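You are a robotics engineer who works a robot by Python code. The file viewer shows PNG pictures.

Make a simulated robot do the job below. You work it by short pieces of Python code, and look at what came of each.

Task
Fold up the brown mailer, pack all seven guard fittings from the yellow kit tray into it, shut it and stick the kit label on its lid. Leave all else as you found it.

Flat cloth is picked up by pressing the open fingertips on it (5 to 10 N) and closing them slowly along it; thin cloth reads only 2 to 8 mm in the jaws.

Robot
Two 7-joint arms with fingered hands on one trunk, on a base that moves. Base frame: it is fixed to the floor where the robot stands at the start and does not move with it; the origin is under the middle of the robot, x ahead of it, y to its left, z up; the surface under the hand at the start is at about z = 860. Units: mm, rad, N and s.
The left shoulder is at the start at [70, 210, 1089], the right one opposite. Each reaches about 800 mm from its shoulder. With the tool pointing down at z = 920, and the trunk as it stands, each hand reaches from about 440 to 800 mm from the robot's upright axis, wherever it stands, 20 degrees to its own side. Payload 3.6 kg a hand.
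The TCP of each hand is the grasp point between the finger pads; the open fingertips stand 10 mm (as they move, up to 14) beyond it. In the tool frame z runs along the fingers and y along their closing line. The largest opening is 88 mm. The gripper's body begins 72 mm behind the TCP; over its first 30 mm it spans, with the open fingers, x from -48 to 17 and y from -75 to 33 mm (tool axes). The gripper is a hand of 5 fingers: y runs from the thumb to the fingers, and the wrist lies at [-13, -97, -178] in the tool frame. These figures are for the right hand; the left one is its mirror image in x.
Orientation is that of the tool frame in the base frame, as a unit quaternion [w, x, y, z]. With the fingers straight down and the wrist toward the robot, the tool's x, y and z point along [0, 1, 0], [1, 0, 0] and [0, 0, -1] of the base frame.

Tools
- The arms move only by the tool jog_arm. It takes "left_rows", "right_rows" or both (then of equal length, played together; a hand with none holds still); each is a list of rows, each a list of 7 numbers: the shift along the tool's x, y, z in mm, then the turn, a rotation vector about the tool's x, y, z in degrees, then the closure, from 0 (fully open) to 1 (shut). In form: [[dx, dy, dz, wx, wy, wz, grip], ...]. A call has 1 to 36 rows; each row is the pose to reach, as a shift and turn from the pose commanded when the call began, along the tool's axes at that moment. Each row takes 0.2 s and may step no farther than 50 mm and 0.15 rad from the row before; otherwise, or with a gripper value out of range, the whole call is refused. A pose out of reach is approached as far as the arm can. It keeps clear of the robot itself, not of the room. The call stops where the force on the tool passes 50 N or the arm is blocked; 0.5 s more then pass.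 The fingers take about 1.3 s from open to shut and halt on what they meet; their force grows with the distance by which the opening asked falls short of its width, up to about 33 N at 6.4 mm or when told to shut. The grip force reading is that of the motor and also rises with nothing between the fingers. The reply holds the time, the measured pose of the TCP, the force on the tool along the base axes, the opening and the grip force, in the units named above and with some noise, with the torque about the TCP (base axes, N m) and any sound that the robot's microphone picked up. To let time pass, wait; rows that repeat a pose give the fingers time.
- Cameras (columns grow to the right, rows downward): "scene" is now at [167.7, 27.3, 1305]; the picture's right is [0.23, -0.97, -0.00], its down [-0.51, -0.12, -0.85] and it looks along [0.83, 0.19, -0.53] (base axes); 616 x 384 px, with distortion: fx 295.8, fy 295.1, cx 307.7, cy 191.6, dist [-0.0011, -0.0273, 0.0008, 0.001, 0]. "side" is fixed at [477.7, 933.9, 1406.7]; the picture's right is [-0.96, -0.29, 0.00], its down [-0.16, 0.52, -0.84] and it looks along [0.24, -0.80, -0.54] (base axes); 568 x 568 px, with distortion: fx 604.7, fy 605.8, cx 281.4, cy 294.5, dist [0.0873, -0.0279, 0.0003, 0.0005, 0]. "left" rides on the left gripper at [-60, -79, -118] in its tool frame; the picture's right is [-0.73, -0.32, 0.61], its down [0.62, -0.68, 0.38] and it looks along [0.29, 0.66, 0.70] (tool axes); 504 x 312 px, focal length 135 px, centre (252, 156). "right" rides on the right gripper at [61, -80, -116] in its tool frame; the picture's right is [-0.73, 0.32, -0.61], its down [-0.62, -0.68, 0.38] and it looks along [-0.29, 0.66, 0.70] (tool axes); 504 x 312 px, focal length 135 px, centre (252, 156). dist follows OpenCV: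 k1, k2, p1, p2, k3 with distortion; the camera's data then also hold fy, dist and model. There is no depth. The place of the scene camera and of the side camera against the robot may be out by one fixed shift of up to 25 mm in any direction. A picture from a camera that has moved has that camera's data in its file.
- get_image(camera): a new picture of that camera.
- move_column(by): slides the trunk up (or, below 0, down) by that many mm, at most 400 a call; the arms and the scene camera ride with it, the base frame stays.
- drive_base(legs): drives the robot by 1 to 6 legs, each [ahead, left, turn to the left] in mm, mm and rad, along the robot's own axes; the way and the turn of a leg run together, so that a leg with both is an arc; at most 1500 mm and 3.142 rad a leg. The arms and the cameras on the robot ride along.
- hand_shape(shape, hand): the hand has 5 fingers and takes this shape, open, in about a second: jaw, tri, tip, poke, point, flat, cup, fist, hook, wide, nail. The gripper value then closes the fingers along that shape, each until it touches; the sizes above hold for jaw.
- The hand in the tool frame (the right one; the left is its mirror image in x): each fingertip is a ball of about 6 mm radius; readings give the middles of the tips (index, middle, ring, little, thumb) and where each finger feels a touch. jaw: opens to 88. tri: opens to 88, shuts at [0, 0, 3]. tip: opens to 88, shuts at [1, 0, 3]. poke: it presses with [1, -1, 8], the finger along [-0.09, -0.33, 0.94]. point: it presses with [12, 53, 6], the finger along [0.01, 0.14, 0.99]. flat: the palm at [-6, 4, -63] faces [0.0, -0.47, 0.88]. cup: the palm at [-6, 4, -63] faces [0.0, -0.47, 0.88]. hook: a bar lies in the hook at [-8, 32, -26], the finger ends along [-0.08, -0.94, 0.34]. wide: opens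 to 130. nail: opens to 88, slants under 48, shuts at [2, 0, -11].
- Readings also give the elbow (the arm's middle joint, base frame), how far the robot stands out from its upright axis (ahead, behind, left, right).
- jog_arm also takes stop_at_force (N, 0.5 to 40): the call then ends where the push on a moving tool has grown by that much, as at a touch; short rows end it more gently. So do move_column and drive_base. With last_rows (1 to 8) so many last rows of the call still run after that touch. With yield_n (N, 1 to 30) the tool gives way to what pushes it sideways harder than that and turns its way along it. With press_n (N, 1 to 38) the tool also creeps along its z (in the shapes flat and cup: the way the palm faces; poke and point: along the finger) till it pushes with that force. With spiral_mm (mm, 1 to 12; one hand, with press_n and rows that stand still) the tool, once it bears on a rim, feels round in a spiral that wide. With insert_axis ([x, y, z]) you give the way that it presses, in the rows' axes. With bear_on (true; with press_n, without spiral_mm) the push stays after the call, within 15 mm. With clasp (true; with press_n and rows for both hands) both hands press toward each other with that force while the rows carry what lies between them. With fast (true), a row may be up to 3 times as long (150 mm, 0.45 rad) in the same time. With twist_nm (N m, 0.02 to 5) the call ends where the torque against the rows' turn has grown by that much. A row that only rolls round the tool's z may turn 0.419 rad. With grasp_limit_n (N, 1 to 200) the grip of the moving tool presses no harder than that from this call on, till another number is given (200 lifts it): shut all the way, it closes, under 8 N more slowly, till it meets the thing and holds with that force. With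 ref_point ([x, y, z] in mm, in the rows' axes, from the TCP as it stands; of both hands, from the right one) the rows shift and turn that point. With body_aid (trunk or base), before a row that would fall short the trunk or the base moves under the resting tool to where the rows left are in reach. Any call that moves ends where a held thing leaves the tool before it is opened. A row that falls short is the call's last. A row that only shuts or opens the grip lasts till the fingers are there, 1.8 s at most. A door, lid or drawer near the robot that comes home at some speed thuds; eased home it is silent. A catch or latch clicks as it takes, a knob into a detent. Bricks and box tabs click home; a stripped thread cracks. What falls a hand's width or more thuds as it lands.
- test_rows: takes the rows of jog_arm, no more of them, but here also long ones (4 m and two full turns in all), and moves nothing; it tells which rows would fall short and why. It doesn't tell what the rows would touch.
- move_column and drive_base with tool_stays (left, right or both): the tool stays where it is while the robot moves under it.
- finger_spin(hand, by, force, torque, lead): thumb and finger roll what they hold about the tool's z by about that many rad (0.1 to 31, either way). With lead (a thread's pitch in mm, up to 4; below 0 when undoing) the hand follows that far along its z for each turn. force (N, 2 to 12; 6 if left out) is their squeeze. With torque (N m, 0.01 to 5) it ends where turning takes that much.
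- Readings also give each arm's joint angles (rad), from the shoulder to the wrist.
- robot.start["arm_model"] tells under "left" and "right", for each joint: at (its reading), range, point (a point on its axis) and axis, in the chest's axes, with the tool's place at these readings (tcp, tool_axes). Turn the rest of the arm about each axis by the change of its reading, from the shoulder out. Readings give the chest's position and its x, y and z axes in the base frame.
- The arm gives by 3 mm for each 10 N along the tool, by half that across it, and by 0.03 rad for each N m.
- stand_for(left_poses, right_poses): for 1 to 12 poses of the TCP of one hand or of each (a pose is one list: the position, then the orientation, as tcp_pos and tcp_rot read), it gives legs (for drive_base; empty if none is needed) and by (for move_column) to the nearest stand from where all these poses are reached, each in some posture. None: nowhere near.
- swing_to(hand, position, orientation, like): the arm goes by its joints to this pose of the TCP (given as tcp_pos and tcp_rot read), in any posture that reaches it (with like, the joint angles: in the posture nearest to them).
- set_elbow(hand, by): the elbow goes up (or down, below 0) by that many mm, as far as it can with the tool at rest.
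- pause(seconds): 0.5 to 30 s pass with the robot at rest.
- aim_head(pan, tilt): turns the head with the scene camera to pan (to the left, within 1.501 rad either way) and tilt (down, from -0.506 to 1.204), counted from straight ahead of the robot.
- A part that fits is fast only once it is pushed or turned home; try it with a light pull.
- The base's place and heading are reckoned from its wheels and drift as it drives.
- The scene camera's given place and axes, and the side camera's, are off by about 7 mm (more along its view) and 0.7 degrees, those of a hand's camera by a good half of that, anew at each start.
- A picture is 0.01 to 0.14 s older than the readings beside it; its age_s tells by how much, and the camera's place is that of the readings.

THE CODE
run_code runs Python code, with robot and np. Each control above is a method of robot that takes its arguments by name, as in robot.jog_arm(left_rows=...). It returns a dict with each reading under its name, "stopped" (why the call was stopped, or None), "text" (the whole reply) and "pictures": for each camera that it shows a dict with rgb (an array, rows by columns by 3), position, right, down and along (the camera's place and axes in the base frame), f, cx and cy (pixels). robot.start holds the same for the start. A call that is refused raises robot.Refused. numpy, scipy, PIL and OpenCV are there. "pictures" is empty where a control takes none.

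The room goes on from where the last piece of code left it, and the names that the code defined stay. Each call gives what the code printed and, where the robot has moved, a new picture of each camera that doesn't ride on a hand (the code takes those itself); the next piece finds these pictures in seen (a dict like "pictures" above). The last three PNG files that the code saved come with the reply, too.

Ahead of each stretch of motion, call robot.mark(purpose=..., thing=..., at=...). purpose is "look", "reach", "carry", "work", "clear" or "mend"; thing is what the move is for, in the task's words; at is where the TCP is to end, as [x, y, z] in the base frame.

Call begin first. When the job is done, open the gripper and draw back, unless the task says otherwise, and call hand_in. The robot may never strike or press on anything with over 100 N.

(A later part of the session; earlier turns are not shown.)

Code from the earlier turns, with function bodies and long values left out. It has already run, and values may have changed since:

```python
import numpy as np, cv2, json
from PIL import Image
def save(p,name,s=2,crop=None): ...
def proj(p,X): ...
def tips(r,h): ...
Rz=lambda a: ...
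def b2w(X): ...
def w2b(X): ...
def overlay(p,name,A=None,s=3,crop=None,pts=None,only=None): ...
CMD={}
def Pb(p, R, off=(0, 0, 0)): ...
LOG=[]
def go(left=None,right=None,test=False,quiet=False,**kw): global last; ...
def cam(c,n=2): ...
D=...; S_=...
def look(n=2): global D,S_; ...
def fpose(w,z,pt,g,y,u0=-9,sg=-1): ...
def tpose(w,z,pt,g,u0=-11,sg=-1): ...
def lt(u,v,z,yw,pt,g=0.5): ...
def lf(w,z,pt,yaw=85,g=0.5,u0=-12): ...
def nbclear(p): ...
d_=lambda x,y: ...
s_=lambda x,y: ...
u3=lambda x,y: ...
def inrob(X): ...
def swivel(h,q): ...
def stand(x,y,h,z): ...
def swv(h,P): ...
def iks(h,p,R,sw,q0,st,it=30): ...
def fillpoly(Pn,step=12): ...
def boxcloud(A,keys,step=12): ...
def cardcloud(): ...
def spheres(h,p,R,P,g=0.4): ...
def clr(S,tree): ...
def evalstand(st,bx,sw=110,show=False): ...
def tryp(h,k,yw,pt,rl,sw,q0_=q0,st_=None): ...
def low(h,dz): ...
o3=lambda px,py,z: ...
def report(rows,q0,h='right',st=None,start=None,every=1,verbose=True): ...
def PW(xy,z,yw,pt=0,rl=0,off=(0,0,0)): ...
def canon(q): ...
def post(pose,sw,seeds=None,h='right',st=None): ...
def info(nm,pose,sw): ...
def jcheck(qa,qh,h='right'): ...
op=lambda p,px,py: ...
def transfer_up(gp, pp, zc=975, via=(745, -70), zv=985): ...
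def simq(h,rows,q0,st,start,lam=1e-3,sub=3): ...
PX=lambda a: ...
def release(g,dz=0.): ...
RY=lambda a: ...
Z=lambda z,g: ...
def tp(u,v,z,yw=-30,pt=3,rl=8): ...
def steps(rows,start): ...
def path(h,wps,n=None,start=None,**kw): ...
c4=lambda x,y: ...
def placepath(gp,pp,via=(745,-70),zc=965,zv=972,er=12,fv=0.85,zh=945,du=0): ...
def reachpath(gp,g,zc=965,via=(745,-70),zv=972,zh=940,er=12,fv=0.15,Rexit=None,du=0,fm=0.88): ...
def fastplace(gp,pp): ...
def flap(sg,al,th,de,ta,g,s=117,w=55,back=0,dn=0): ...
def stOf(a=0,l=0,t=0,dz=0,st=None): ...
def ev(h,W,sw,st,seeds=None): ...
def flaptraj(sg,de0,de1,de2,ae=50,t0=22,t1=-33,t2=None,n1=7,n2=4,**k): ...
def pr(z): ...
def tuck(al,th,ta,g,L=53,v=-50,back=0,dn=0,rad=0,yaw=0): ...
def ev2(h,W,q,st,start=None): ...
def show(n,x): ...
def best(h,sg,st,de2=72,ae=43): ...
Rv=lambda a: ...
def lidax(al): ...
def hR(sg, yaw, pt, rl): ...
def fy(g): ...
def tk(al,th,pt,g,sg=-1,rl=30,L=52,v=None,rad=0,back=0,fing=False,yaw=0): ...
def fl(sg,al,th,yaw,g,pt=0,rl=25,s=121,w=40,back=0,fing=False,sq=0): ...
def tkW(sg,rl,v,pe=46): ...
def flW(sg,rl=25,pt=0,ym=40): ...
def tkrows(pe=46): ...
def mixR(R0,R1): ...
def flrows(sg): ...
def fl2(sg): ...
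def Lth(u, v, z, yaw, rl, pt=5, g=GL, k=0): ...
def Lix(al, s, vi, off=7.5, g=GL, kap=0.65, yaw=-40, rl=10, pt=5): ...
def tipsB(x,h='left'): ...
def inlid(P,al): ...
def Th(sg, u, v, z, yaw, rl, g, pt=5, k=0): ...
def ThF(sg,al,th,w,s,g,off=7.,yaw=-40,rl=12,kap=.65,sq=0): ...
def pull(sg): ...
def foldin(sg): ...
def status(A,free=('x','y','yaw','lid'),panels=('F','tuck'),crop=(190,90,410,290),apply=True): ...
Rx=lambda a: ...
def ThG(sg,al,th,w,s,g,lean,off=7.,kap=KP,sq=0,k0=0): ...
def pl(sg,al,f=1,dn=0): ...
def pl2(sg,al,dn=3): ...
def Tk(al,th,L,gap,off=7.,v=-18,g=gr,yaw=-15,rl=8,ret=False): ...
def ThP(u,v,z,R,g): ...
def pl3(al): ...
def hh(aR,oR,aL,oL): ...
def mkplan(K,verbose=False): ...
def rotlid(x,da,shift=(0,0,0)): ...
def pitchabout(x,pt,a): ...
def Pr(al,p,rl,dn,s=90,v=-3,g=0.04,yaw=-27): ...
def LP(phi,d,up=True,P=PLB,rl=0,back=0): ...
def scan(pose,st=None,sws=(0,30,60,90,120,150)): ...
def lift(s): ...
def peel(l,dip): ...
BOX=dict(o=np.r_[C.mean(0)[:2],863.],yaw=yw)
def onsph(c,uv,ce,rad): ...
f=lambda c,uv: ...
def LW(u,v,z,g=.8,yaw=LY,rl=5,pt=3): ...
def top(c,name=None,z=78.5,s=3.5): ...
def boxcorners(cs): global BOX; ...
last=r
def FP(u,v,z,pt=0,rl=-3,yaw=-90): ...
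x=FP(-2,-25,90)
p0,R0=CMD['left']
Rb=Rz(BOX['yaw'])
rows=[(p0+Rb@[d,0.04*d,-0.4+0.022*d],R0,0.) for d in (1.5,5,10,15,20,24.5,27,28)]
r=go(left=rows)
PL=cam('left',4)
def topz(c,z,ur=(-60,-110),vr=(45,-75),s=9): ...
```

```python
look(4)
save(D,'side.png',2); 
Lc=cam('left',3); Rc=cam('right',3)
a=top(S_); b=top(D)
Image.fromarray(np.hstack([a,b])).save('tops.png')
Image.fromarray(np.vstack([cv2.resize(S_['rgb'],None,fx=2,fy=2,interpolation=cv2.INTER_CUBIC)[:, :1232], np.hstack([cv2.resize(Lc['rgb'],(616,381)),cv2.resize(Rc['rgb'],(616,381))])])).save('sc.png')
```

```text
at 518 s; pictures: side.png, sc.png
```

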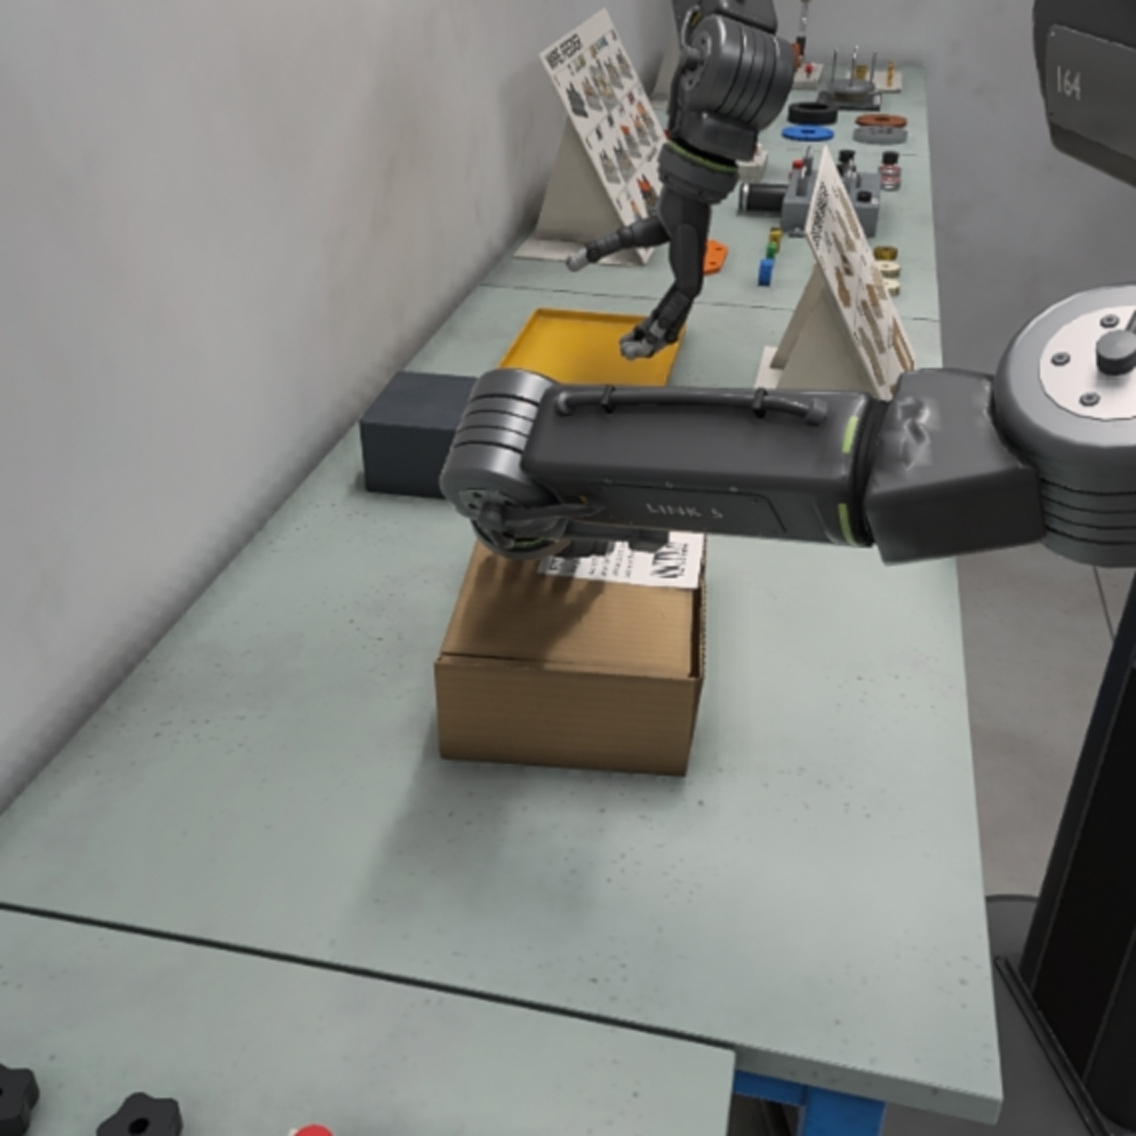

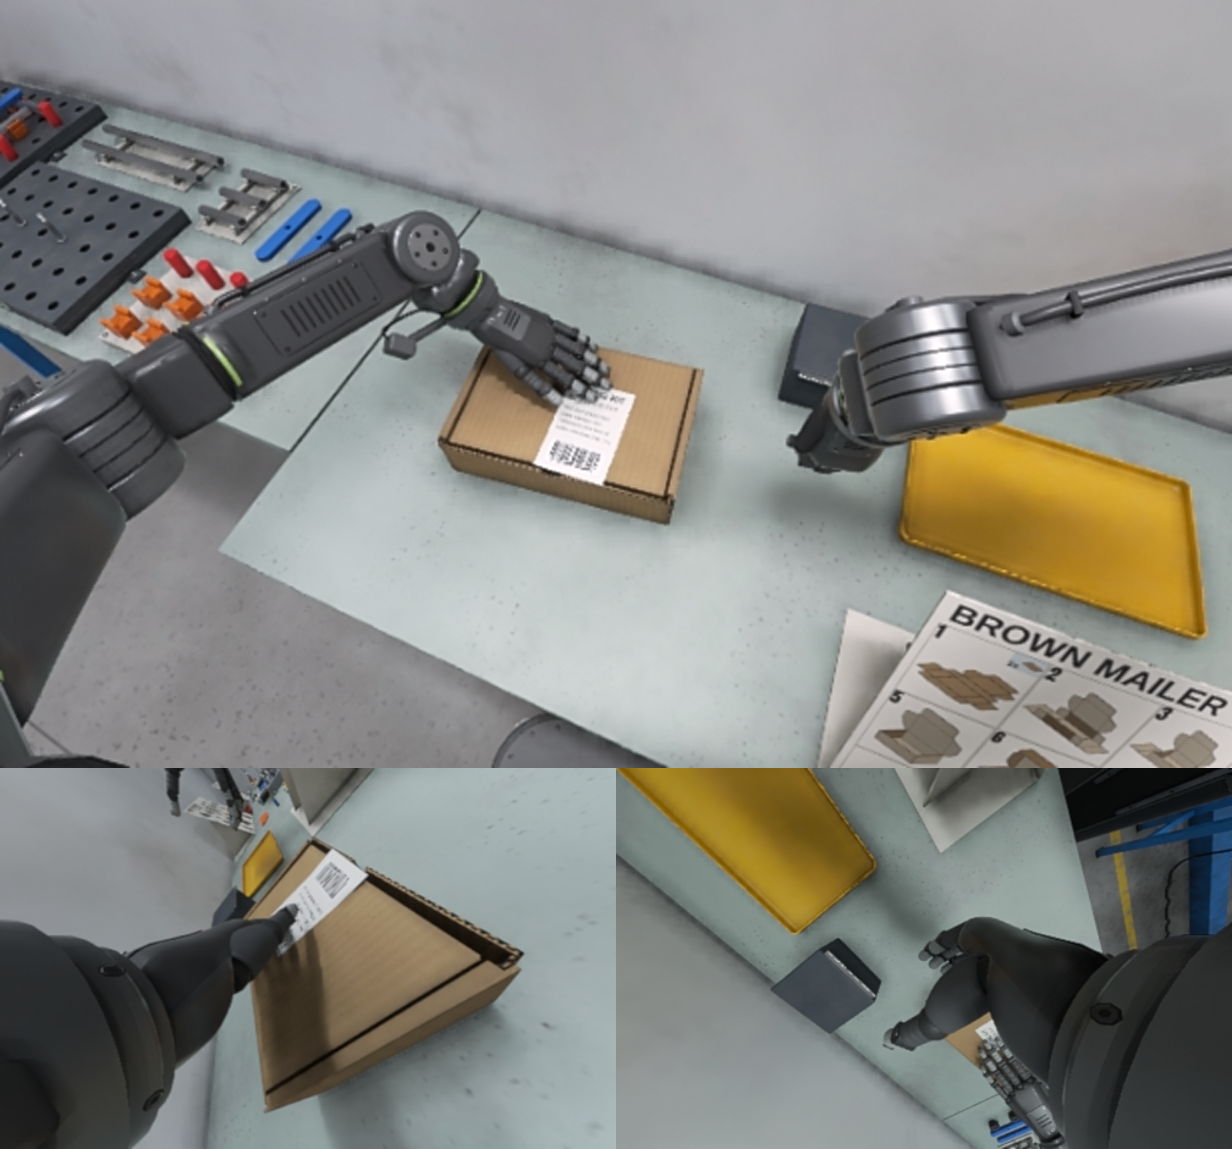

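```python
Image.fromarray(np.hstack([top(S_),top(Lc)])).save('tops2.png')
Image.fromarray(np.vstack([topz(S_,78),topz(Lc,78),topz(D,78)])).save('near.png')
import os,glob
print(sorted(glob.glob('*.png'),key=os.path.getmtime)[-200:])
print(last['text'])
```

```text
['scene.png', 'o2.png', 'r.png', 's.png', 'o.png', 'o3.png', 'l.png', 'n.png', 'c.png', 'a.png', 'b.png', 'side.png', 'tops.png', 'sc.png', 'tops2.png', 'near.png']
time_s: 518.1
left_tcp_pos: [675.3, 288.3, 928.6]
left_tcp_rot: [-0.001, 0.995, 0.095, 0.025]
left_contact_force: [-0.3, 0.5, 1.0]
left_torque: [-0.07, -0.02, -0.03]
left_width: 0.1
left_grasp_force: 0.0
left_shape: flat
left_fingertips: [[-10.7, 78.7, -18.8], [8.8, 88.9, -16.2], [26.7, 82.0, -19.9], [46.2, 62.4, -30.3], [-34.6, 46.8, -38.8]]
left_touch: [-, [9.4, 89.5, -11.2], -, -, -]
left_joint angles: [0.894, 0.538, -1.175, 1.237, 1.662, -1.164, -1.396]
left_elbow: [373.9, 414.7, 1169.9]
right_tcp_pos: [724.2, -24.5, 1043.8]
right_tcp_rot: [-0.381, 0.709, -0.525, 0.277]
right_contact_force: [1.2, -0.1, -0.7]
right_torque: [-0.02, -0.01, -0.01]
right_width: 72.5
right_grasp_force: 0.1
right_shape: jaw
right_fingertips: [[4.6, 41.4, 4.3], [-9.6, 41.3, 3.7], [-23.3, 41.3, -0.5], [-35.3, 40.7, -12.5], [0.4, -42.8, 3.2]]
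right_joint angles: [1.794, 0.852, -2.281, 2.353, 0.906, -1.143, -1.311]
right_elbow: [699.6, -288.9, 1369.4]
left joints allow a turn about the tool's z of: [1.047, -2.094]
trunk travel left (down, up): [-875.0, 65.0]
robot x, y, heading: [255.3, -22.5, 0.442]
stands out: [591.0, 267.0, 420.0, 501.0]
chest position: [259.1, -22.7, 1339.5]
chest axes: [[0.9035, 0.4287, -0.0027], [-0.4287, 0.9035, 0.0002], [0.0026, 0.001, 1.0]]
head pan, tilt: [0.002, 0.979]
at 518 s; pictures: near.png
```

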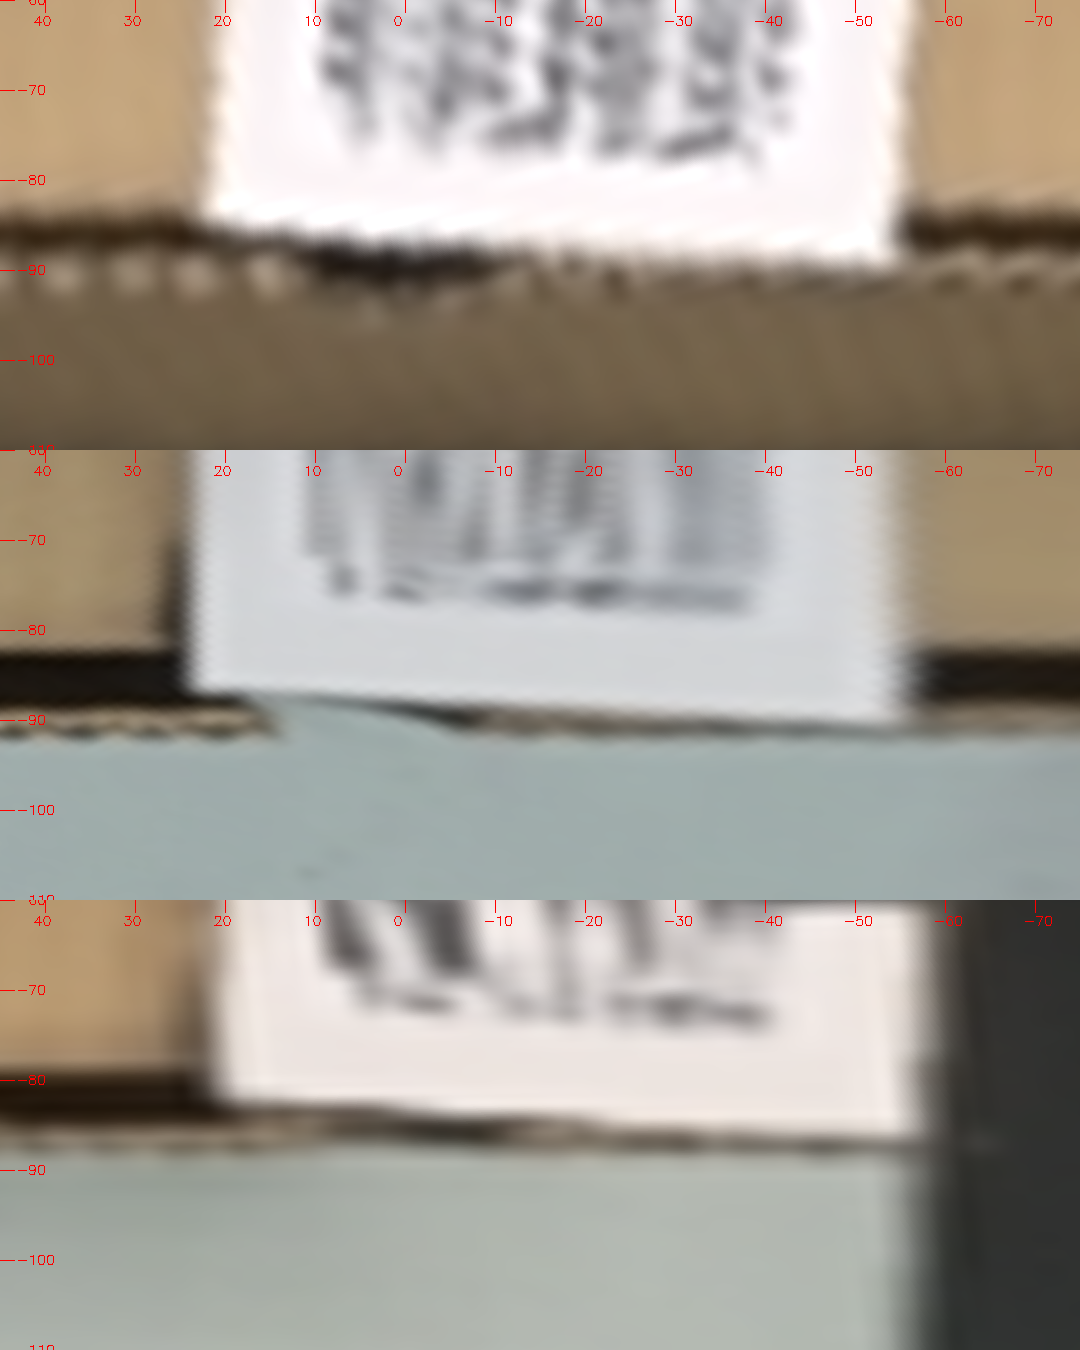

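```python
for r in LOG[-16:]:
    print('t',r['time_s'],'stop',r['stopped'])
    for h in ('left','right'):
        try:
            print('   ',h,r[h+'_shape'],'tcpB',w2b(r[h+'_tcp_pos']).round(1),'F_B',(np.array(r[h+'_contact_force'])@Rz(BOX['yaw'])).round(1),'w',r[h+'_width'],'gf',r[h+'_grasp_force'],'touch',r.get(h+'_touch'))
            T=w2b(tips(r,h)); print('        idx',T[0].round(1),'mid',T[1].round(1),'thumb',T[4].round(1))
        except Exception as e: print(h,e)
    print('   heard',r.get('heard'))
```

```text
t 477.4 stop None
    left jaw tcpB [-13.6  94.7 147.4] F_B [0.3 1.9 3.1] w 42.3 gf 0.0 touch [[-7.4, 24.4, 5.0], None, None, None, [-1.5, -23.7, 3.2]]
        idx [  0.8  72.6 155.9] mid [ 12.1  83.6 156.2] thumb [-29.9 111.3 133.4]
    right jaw tcpB [-57.3 -14.8 189.5] F_B [ 0.7 -0.2  0.9] w 84.7 gf 0.1 touch None
        idx [-17.5  11.2 190.1] mid [-10.3  -0.7 185.3] thumb [-102.2  -35.2  185.4]
   heard None
t 480.0 stop None
    left jaw tcpB [-25.1  96.6 125.3] F_B [1.  1.5 0.6] w 41.9 gf 0.0 touch [[-7.6, 24.5, 5.6], None, None, None, [-3.1, -23.3, 2.7]]
        idx [-12.2  74.6 136. ] mid [ -1.1  85.6 138. ] thumb [-39.1 113.2 108.9]
    right jaw tcpB [-37.7 -13.7 120.1] F_B [-3.8 -1.   1. ] w 82.8 gf 0.1 touch [None, None, None, None, [-3.6, -45.2, 2.9]]
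        idx [  3.1  12.1 129.5] mid [  9.3   0.1 125. ] thumb [-80.9 -34.  107.4]
   heard None
t 481.9 stop None
    left jaw tcpB [-28.6  95.3 113.4] F_B [0.3 2.6 1.6] w 42.1 gf 0.2 touch [[-6.5, 23.1, 4.5], None, None, None, [-3.8, -23.2, 2.7]]
        idx [-17.1  73.9 125.2] mid [ -6.1  84.3 128.7] thumb [-40.6 111.8  95.6]
    right jaw tcpB [-38.7 -14.7 108. ] F_B [-2.5 -0.7  3.1] w 83.3 gf 0.0 touch [[5.1, 42.6, 6.1], [-9.4, 45.0, 6.9], None, None, [-3.3, -44.4, 3.1]]
        idx [ -2.2   9.9 120. ] mid [  7.   -0.4 116.8] thumb [-80.5 -35.   91.3]
   heard None
t 484.7 stop None
    left jaw tcpB [-16.8 207.6 175.4] F_B [-0.4 -0.2  0.4] w 36.2 gf 0.0 touch None
        idx [-10.2 184.6 176.9] mid [  3.2 190.5 174.5] thumb [-28.2 227.3 169.5]
    right jaw tcpB [-43.9 -14.8  94.6] F_B [ 0.4 -1.8  6. ] w 81.1 gf 0.0 touch [None, None, [-25.3, 53.0, 4.9], None, None]
        idx [-3.3 11.3 89.6] mid [ 2.8 -0.1 85.2] thumb [-88.6 -35.7  96.8]
   heard None
t 491.0 stop None
    left jaw tcpB [-16.4 207.2 175.3] F_B [-0.1 -0.3  0. ] w 36.2 gf 0.0 touch None
        idx [ -9.9 184.2 176.8] mid [  3.5 190.1 174.4] thumb [-27.9 227.  169.4]
    right jaw tcpB [  50.2 -287.    74.4] F_B [-0.5 -0.8 -0.4] w 36.9 gf 0.0 touch None
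        idx [  43.8 -292.4   51. ] mid [  43.2 -278.3   50. ] thumb [  62.8 -286.7   96.8]
   heard None
t 494.0 stop None
    left jaw tcpB [-16.9 207.1 175.7] F_B [-0.4 -0.1  0.3] w 36.2 gf 0.0 touch None
        idx [-10.4 184.1 177.2] mid [  3.  190.  174.8] thumb [-28.4 226.9 169.8]
    right jaw tcpB [  86.5 -283.5   75.1] F_B [-1.  -1.9  2.9] w 0.0 gf 12.2 touch [[6.1, 1.1, -9.0], None, None, None, [0.4, -3.7, 5.0]]
        idx [  89.2 -288.8   70. ] mid [  86.  -274.3   70.6] thumb [  92.7 -283.3   80.8]
   heard None
t 496.9 stop None
    left jaw tcpB [-16.4 207.2 175.4] F_B [-0.  -0.6  0.4] w 36.2 gf 0.1 touch None
        idx [ -9.9 184.2 176.9] mid [  3.5 190.1 174.5] thumb [-27.9 227.  169.5]
    right jaw tcpB [ 103.9 -285.8  112.3] F_B [-0.3 -0.4  1. ] w 0.0 gf 12.2 touch [[3.7, 0.4, 4.0], [-8.9, 2.3, 1.7], None, None, [-0.1, -0.1, 2.7]]
        idx [ 105.6 -289.8  108. ] mid [ 101.7 -276.3  106.1] thumb [ 108.4 -284.1  114.5]
   heard None
t 500.0 stop None
    left jaw tcpB [-16.6 207.8 175.4] F_B [-0.4 -0.2  0.8] w 36.2 gf 0.1 touch None
        idx [-10.1 184.7 176.9] mid [  3.3 190.6 174.5] thumb [-28.1 227.5 169.5]
    right jaw tcpB [-44.  -20.  166.1] F_B [-0.5  0.4 -0.2] w 0.0 gf 12.7 touch [[4.4, -0.4, 3.8], [-9.3, 1.0, 1.9], None, None, [0.5, -0.5, 3.4]]
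        idx [-41.7 -24.  162. ] mid [-45.3 -10.5 160.4] thumb [-40.1 -19.8 168.6]
   heard None
t 503.0 stop None
    left jaw tcpB [ 23.4 -18.6 120.9] F_B [-0.2 -0.1  0.1] w 17.9 gf 0.1 touch None
        idx [ 21.1 -34.4 119.6] mid [ 34.5 -33.  118.1] thumb [ 21.2  -4.  117.5]
    right jaw tcpB [-39.9 -15.7 103.6] F_B [-1.6  0.5 -0.8] w 0.0 gf 12.2 touch [[4.4, -0.1, 4.3], [-9.3, 0.0, 2.5], None, None, [1.4, 0.5, 2.9]]
        idx [-37.7 -19.9  98.4] mid [-42.8  -5.6  98.7] thumb [-35.  -17.3 105.4]
   heard None
t 504.2 stop None
    left jaw tcpB [ 23.9 -17.7  93. ] F_B [ 0.3 -0.3  0.1] w 17.9 gf 0.0 touch None
        idx [ 21.6 -33.5  91.7] mid [ 35.  -32.1  90.2] thumb [21.7 -3.  89.6]
    right jaw tcpB [-39.7 -15.8 103.7] F_B [ 0.5 -1.3 -0.6] w 0.0 gf 12.1 touch [[4.3, -0.7, 3.8], [-10.4, 0.0, 2.2], None, None, [1.5, 0.0, 3.2]]
        idx [-37.5 -20.   98.5] mid [-42.6  -5.6  98.8] thumb [-34.8 -17.3 105.5]
   heard None
t 505.6 stop None
    left jaw tcpB [ 23.4 -19.2  89.4] F_B [0.2 1.  7.5] w 16.9 gf 0.1 touch [None, None, None, None, [-3.8, -17.7, 9.5]]
        idx [ 21.  -35.   88.1] mid [ 34.5 -33.7  86.5] thumb [20.1 -4.4 85.8]
    right jaw tcpB [-40.1 -15.9 103.6] F_B [-0.  -0.7 -1. ] w 0.0 gf 12.0 touch [[5.9, 1.0, 4.1], [-9.4, 0.5, 2.2], None, None, [0.6, 0.4, 2.4]]
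        idx [-38.  -20.1  98.4] mid [-40.7  -7.4  98.7] thumb [-35.6 -15.9 105.7]
   heard None
t 509.6 stop None
    left jaw tcpB [ 23.7 -19.1  89.2] F_B [-0.8 -0.3  6.2] w 17.9 gf 0.0 touch [None, None, None, None, [4.5, -16.4, 10.0]]
        idx [ 21.4 -34.9  87.8] mid [ 34.9 -33.5  86.3] thumb [20.9 -3.8 85.1]
    right jaw tcpB [   4.3 -253.7  183.5] F_B [0.  0.1 0.8] w 72.5 gf 0.0 touch None
        idx [ -14.6 -260.1  146.7] mid [ -16.5 -246.   147.2] thumb [  30.7 -251.6  217.3]
   heard None
t 511.4 stop None
    left jaw tcpB [ -0.8  62.  109.6] F_B [0.6 0.8 0.2] w 53.8 gf 0.1 touch None
        idx [ -6.3  30.1 107.2] mid [  8.5  30.  106.4] thumb [ -1.   95.1 107.1]
    right jaw tcpB [   5.9 -254.4  180.9] F_B [-0.1 -0.6  0.1] w 72.5 gf 0.1 touch None
        idx [ -13.  -260.7  144.1] mid [ -14.9 -246.7  144.6] thumb [  32.3 -252.2  214.7]
   heard None
t 513.8 stop None
    left flat tcpB [-11.5  60.4  73.9] F_B [ 0.  -0.5  0.2] w 0.1 gf 0.1 touch None
        idx [-20.8 -16.8  89.7] mid [ -3.1 -28.4  91. ] thumb [-48.1  13.8 111. ]
    right jaw tcpB [   5.8 -254.4  180.8] F_B [ 1.  -1.  -0.8] w 72.5 gf 0.1 touch None
        idx [ -13.1 -260.8  144. ] mid [ -15.1 -246.7  144.5] thumb [  32.2 -252.3  214.6]
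   heard None
t 515.8 stop None
    left flat tcpB [-10.   61.2  65.3] F_B [0.6 0.3 1. ] w 0.1 gf 0.1 touch [None, [9.1, 89.8, -11.1], None, None, None]
        idx [-21.9 -17.4  83.8] mid [ -2.2 -28.4  83.2] thumb [-46.6  14.7 102.5]
    right jaw tcpB [   5.8 -254.4  180.8] F_B [ 0.1 -0.   0.1] w 72.5 gf 0.1 touch None
        idx [ -13.1 -260.8  144. ] mid [ -15.1 -246.7  144.5] thumb [  32.2 -252.3  214.6]
   heard None
t 518.1 stop None
    left flat tcpB [18.2 61.9 65.6] F_B [-0.2  0.5  1. ] w 0.1 gf 0.0 touch [None, [9.4, 89.5, -11.2], None, None, None]
        idx [  6.2 -16.7  84.1] mid [ 25.8 -27.   82.5] thumb [-18.5  15.4 102.8]
    right jaw tcpB [   5.8 -254.4  180.8] F_B [ 1.2 -0.3 -0.7] w 72.5 gf 0.1 touch None
        idx [ -13.1 -260.8  144. ] mid [ -15.1 -246.7  144.5] thumb [  32.2 -252.3  214.6]
   heard None
at 518 s; pictures: none, as the robot has not moved
```

```python
TP=np.array(last['left_fingertips'])
for pt in (-14,0,14):
  for rl in (-3,0,3):
    x=FP(19,-3,84,pt=pt,rl=rl)
    print(pt,rl,[w2b(x[0]+x[1]@t).round(1).tolist() for t in TP], 'wrist',w2b(x[0]+x[1]@[13,-97,-178]).round())
for pt in (-14,14):
    rows=path('left',[FP(22,-14,87,pt=pt/2,rl=-1),FP(19,-3,86,pt=pt,rl=0)],n=4)+[FP(19,-3,79,pt=pt,rl=0),FP(36,6,79,pt=pt,rl=0)]
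    report(rows,last['left_joint angles'],h='left',verbose=False)
```

```text
-14 -3 [[-0.9, 3.0, 89.5], [18.7, -6.6, 85.5], [36.4, -1.0, 91.6], [55.3, 15.3, 107.4], [-25.8, 29.4, 115.3]] wrist [ 14. 135. 287.]
-14 0 [[-0.7, 2.7, 90.5], [18.8, -6.6, 85.5], [36.7, -0.8, 90.7], [56.2, 15.7, 105.6], [-24.6, 28.8, 117.6]] wrist [ 23. 135. 287.]
-14 3 [[-0.4, 2.5, 91.5], [18.9, -6.6, 85.5], [37.0, -0.5, 89.8], [57.0, 16.2, 103.7], [-23.2, 28.3, 119.8]] wrist [ 32. 135. 287.]
0 -3 [[-0.9, 4.1, 87.9], [18.7, -6.1, 86.3], [36.4, 0.8, 90.9], [55.3, 20.4, 102.3], [-25.8, 36.0, 106.6]] wrist [ 14. 180. 248.]
0 0 [[-0.7, 4.1, 88.9], [18.8, -6.1, 86.3], [36.7, 0.8, 90.0], [56.2, 20.4, 100.4], [-24.6, 36.0, 108.9]] wrist [ 23. 180. 248.]
0 3 [[-0.4, 4.1, 89.9], [18.9, -6.1, 86.3], [37.0, 0.8, 89.1], [57.0, 20.4, 98.4], [-23.2, 36.0, 111.1]] wrist [ 32. 180. 248.]
14 -3 [[-0.9, 4.8, 86.0], [18.7, -5.5, 87.0], [36.4, 2.4, 89.8], [55.3, 24.1, 96.1], [-25.8, 40.3, 96.5]] wrist [ 14. 214. 199.]
14 0 [[-0.7, 5.1, 87.0], [18.8, -5.5, 87.0], [36.7, 2.1, 88.9], [56.2, 23.7, 94.3], [-24.6, 40.9, 98.7]] wrist [ 23. 214. 199.]
14 3 [[-0.4, 5.3, 88.0], [18.9, -5.4, 87.0], [37.0, 1.9, 88.0], [57.0, 23.2, 92.3], [-23.2, 41.4, 100.9]] wrist [ 32. 214. 199.]
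=> emax 0.0 card 364 lid -9 wall 2 disp 220 dqmax 0.11 margin 0.20 d 502-521 sw_end 80 [ 1.09  0.53 -1.4   1.23  1.59 -1.2  -1.22]
=> emax 0.0 card 363 lid -11 wall -13 disp 220 dqmax 0.17 margin 0.10 d 527-578 sw_end 71 [ 0.91  0.41 -1.16  0.75  2.   -1.31 -1.82]
at 518 s; pictures: none, as the robot has not moved
```

```python
rows=path('left',[FP(23,-16,87,pt=-6,rl=-1.5),FP(19,-4,86,pt=-14,rl=0)],n=4)
robot.mark(purpose="mend", thing="kit label", at=[float(v) for v in FP(36,4,80,pt=-14,rl=0)[0]])
r=go(left=rows,quiet=True)
r=go(left=[FP(19,-4,z,pt=-14,rl=0) for z in (84,82.5,81.3,80.2,79.2,78.3,77.5,76.8)],stop_at_force=5.5)
def st(r,h='left'):
    print('F_B',(np.array(r[h+'_contact_force'])@Rz(BOX['yaw'])).round(1),'touch',r.get(h+'_touch'),'heard',r.get('heard'),'stop',r['stopped']); print(w2b(tips(r,h)).round(1).tolist())
st(r)
print('cmd',w2b(CMD['left'][0]+CMD['left'][1]@[9.,85.8,-13.9]).round(1))
look(3); PL=cam('left',2); S0=S_; PL0=PL
Image.fromarray(np.hstack([top(S_),top(PL)])).save('a.png')
```

```text
t=522.2 stopped=stopped in row 8 (left hand): the force on the tool changed by as much as was asked; the commanded pose now lies on the row's line, as far along as the tool got
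 left_touch: [-, [9.4, 89.8, -12.7], -, -, -]
 left joints allow a turn about the tool's z of: [1.047, -1.745]
 stopped in row 8 (left hand): the force on the tool changed by as much as was asked; the commanded pose now lies on the row's line, as far along as the tool got
 left: tcpB=[11.35 82.62 85.3 ] cmdB=[11.33 82.59 84.48] F_B=[0.15 0.78 2.9 ] w=0.1 g=0.0
   idx=[ 2.46  2.64 84.95] mid=[19.71 -8.4  81.76] thumb=[-23.54  28.55 112.73] q=[1.025, 0.569, -1.328, 1.347, 1.531, -1.22, -1.166] elb=[383.1, 423.9, 1203.1]
F_B [0.2 0.8 2.9] touch [None, [9.4, 89.8, -12.7], None, None, None] heard None stop stopped in row 8 (left hand): the force on the tool changed by as much as was asked; the commanded pose now lies on the row's line, as far along as the tool got
[[2.5, 2.6, 85.0], [19.7, -8.4, 81.8], [37.6, -1.9, 86.6], [57.2, 14.8, 101.1], [-23.5, 28.6, 112.7]]
cmd [19.9 -4.2 79. ]
at 522 s; pictures: scene, side
```

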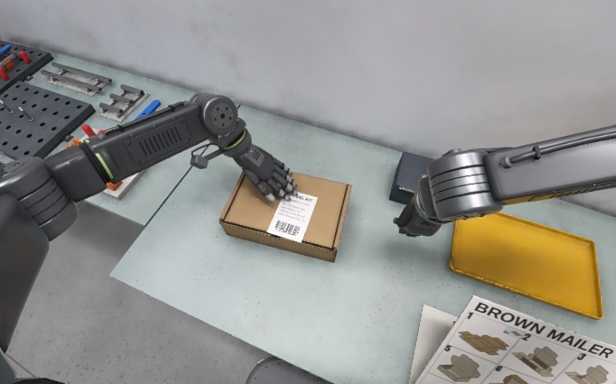

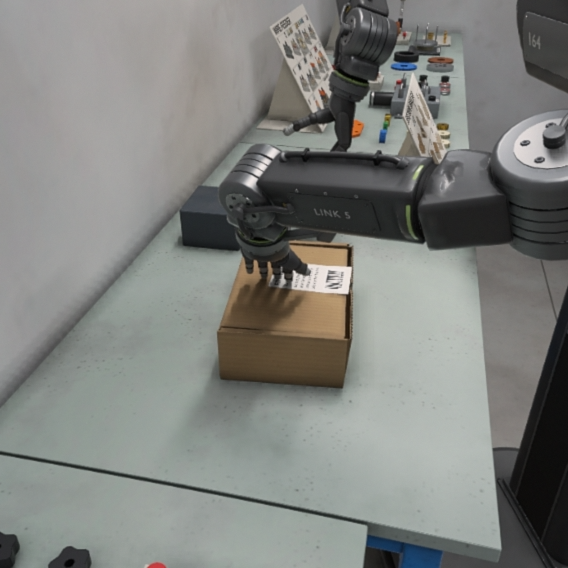

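```python
p0,R0=CMD['left']; Rb=Rz(BOX['yaw'])
rows=[(p0+Rb@[d,0.4*d,-dz+0.022*d],R0,0.) for d,dz in ((0.3,1.4),(2,2),(5,2),(8,2),(10,2))]
r=go(left=rows,quiet=True); st(r)
look(3); PL=cam('left',2)
Image.fromarray(np.vstack([np.hstack([top(S0,s=3),top(PL0,s=3)]),np.hstack([top(S_,s=3),top(PL,s=3)])])).save('a.png')
```

```text
F_B [-2.4  0.1  4.7] touch [None, [5.4, 91.3, -14.8], None, None, None] heard None stop None
[[10.4, 5.5, 83.3], [24.5, -6.6, 80.8], [45.6, 0.8, 84.7], [65.3, 17.4, 99.2], [-15.3, 31.5, 111.3]]
at 524 s; pictures: scene, side, a.png
```

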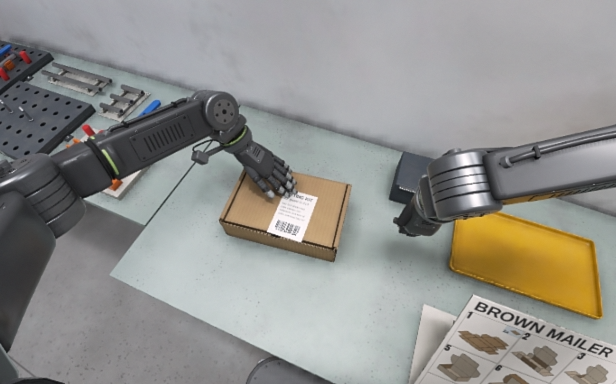

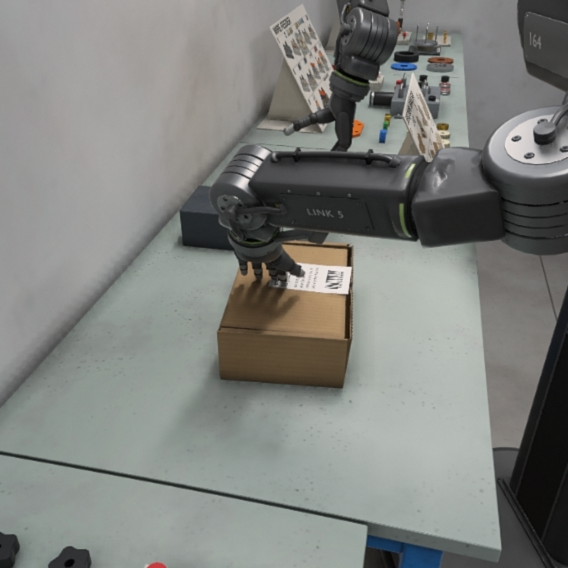

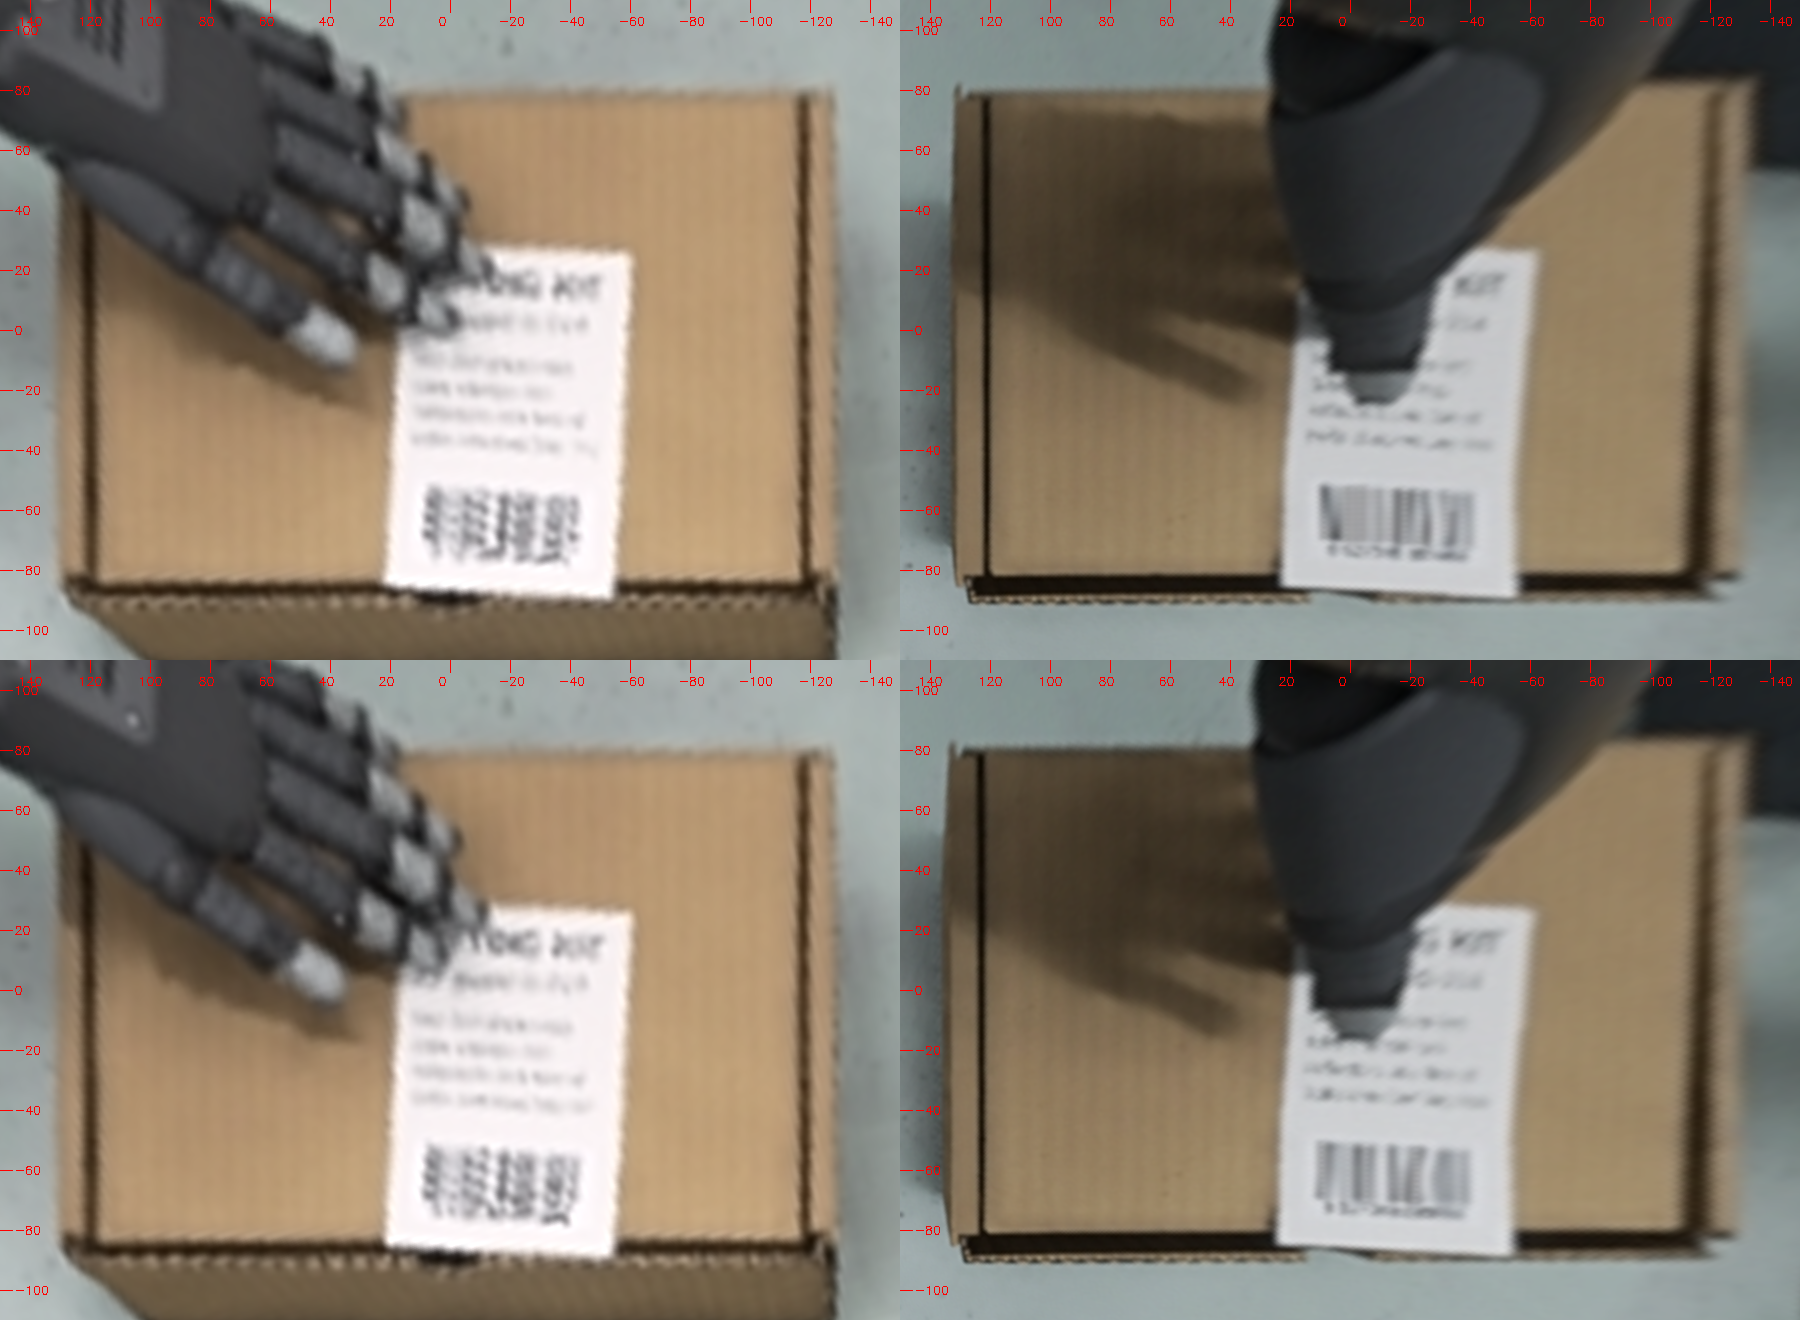

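```python
look(6)
def edgeu(c,v0,v1,u0,u1,z=78.3,ch=2):
    us=np.arange(u0,u1,.1); vs=np.arange(v0,v1,.5); V,U=np.meshgrid(vs,us)
    uv=proj(c,b2w(np.c_[U.ravel(),V.ravel(),np.full(U.size,z)])).reshape(*U.shape,2).astype(np.float32)
    im=cv2.remap(np.ascontiguousarray(c['rgb']).astype(np.float32),uv[...,0],uv[...,1],cv2.INTER_CUBIC)[...,ch].mean(1)
    g=np.abs(np.gradient(cv2.GaussianBlur(im[:,None],(1,0),0,sigmaY=6).ravel())); w=np.clip(g-g.max()*.6,0,None); return round(float((us*w).sum()/w.sum()),2)
for nm,c in (('before',S0),('after',S_),('Lbefore',PL0),('Lafter',PL)):
    print(nm,'label far',edgeu(c,-57,-42,20,36),'label near R',edgeu(c,-50,-30,-96,-82),'near L',edgeu(c,5,20,-92,-80),'lid back',edgeu(c,-110,-70,70,92))
print(last['left_fingertips'])
Image.fromarray(np.vstack([topz(S0,78),topz(S_,78)])).save('a.png')
```

```text
before label far 26.05 label near R -88.97 near L -85.86 lid back 79.99
after label far 26.27 label near R -88.69 near L -85.6 lid back 80.34
Lbefore label far 27.05 label near R -88.77 near L -85.7 lid back 82.07
Lafter label far 27.9 label near R -88.22 near L -85.02 lid back 83.23
[[-8.5, 78.1, -17.4], [5.7, 90.3, -17.7], [26.7, 82.0, -19.9], [46.2, 62.4, -30.3], [-34.6, 46.8, -38.8]]
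at 524 s; pictures: a.png
```

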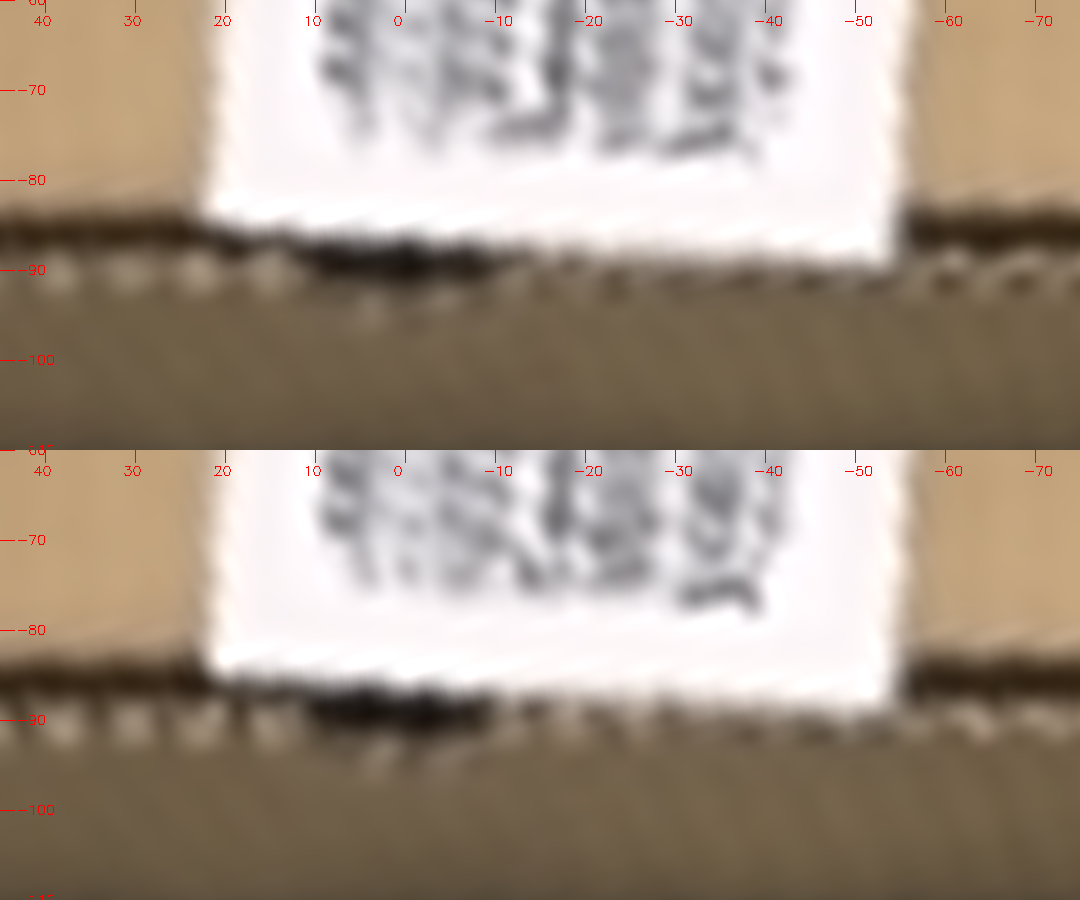

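```python
Rc=cam('right',3)
r=last
T=tips(r,'right')
overlay(D,'a.png',None,s=9,crop=(265,70,385,200),pts=list(T))
overlay(Rc,'b.png',None,s=7,crop=(180,100,340,260),pts=list(T))
```

```text
at 524 s; pictures: a.png, b.png
```

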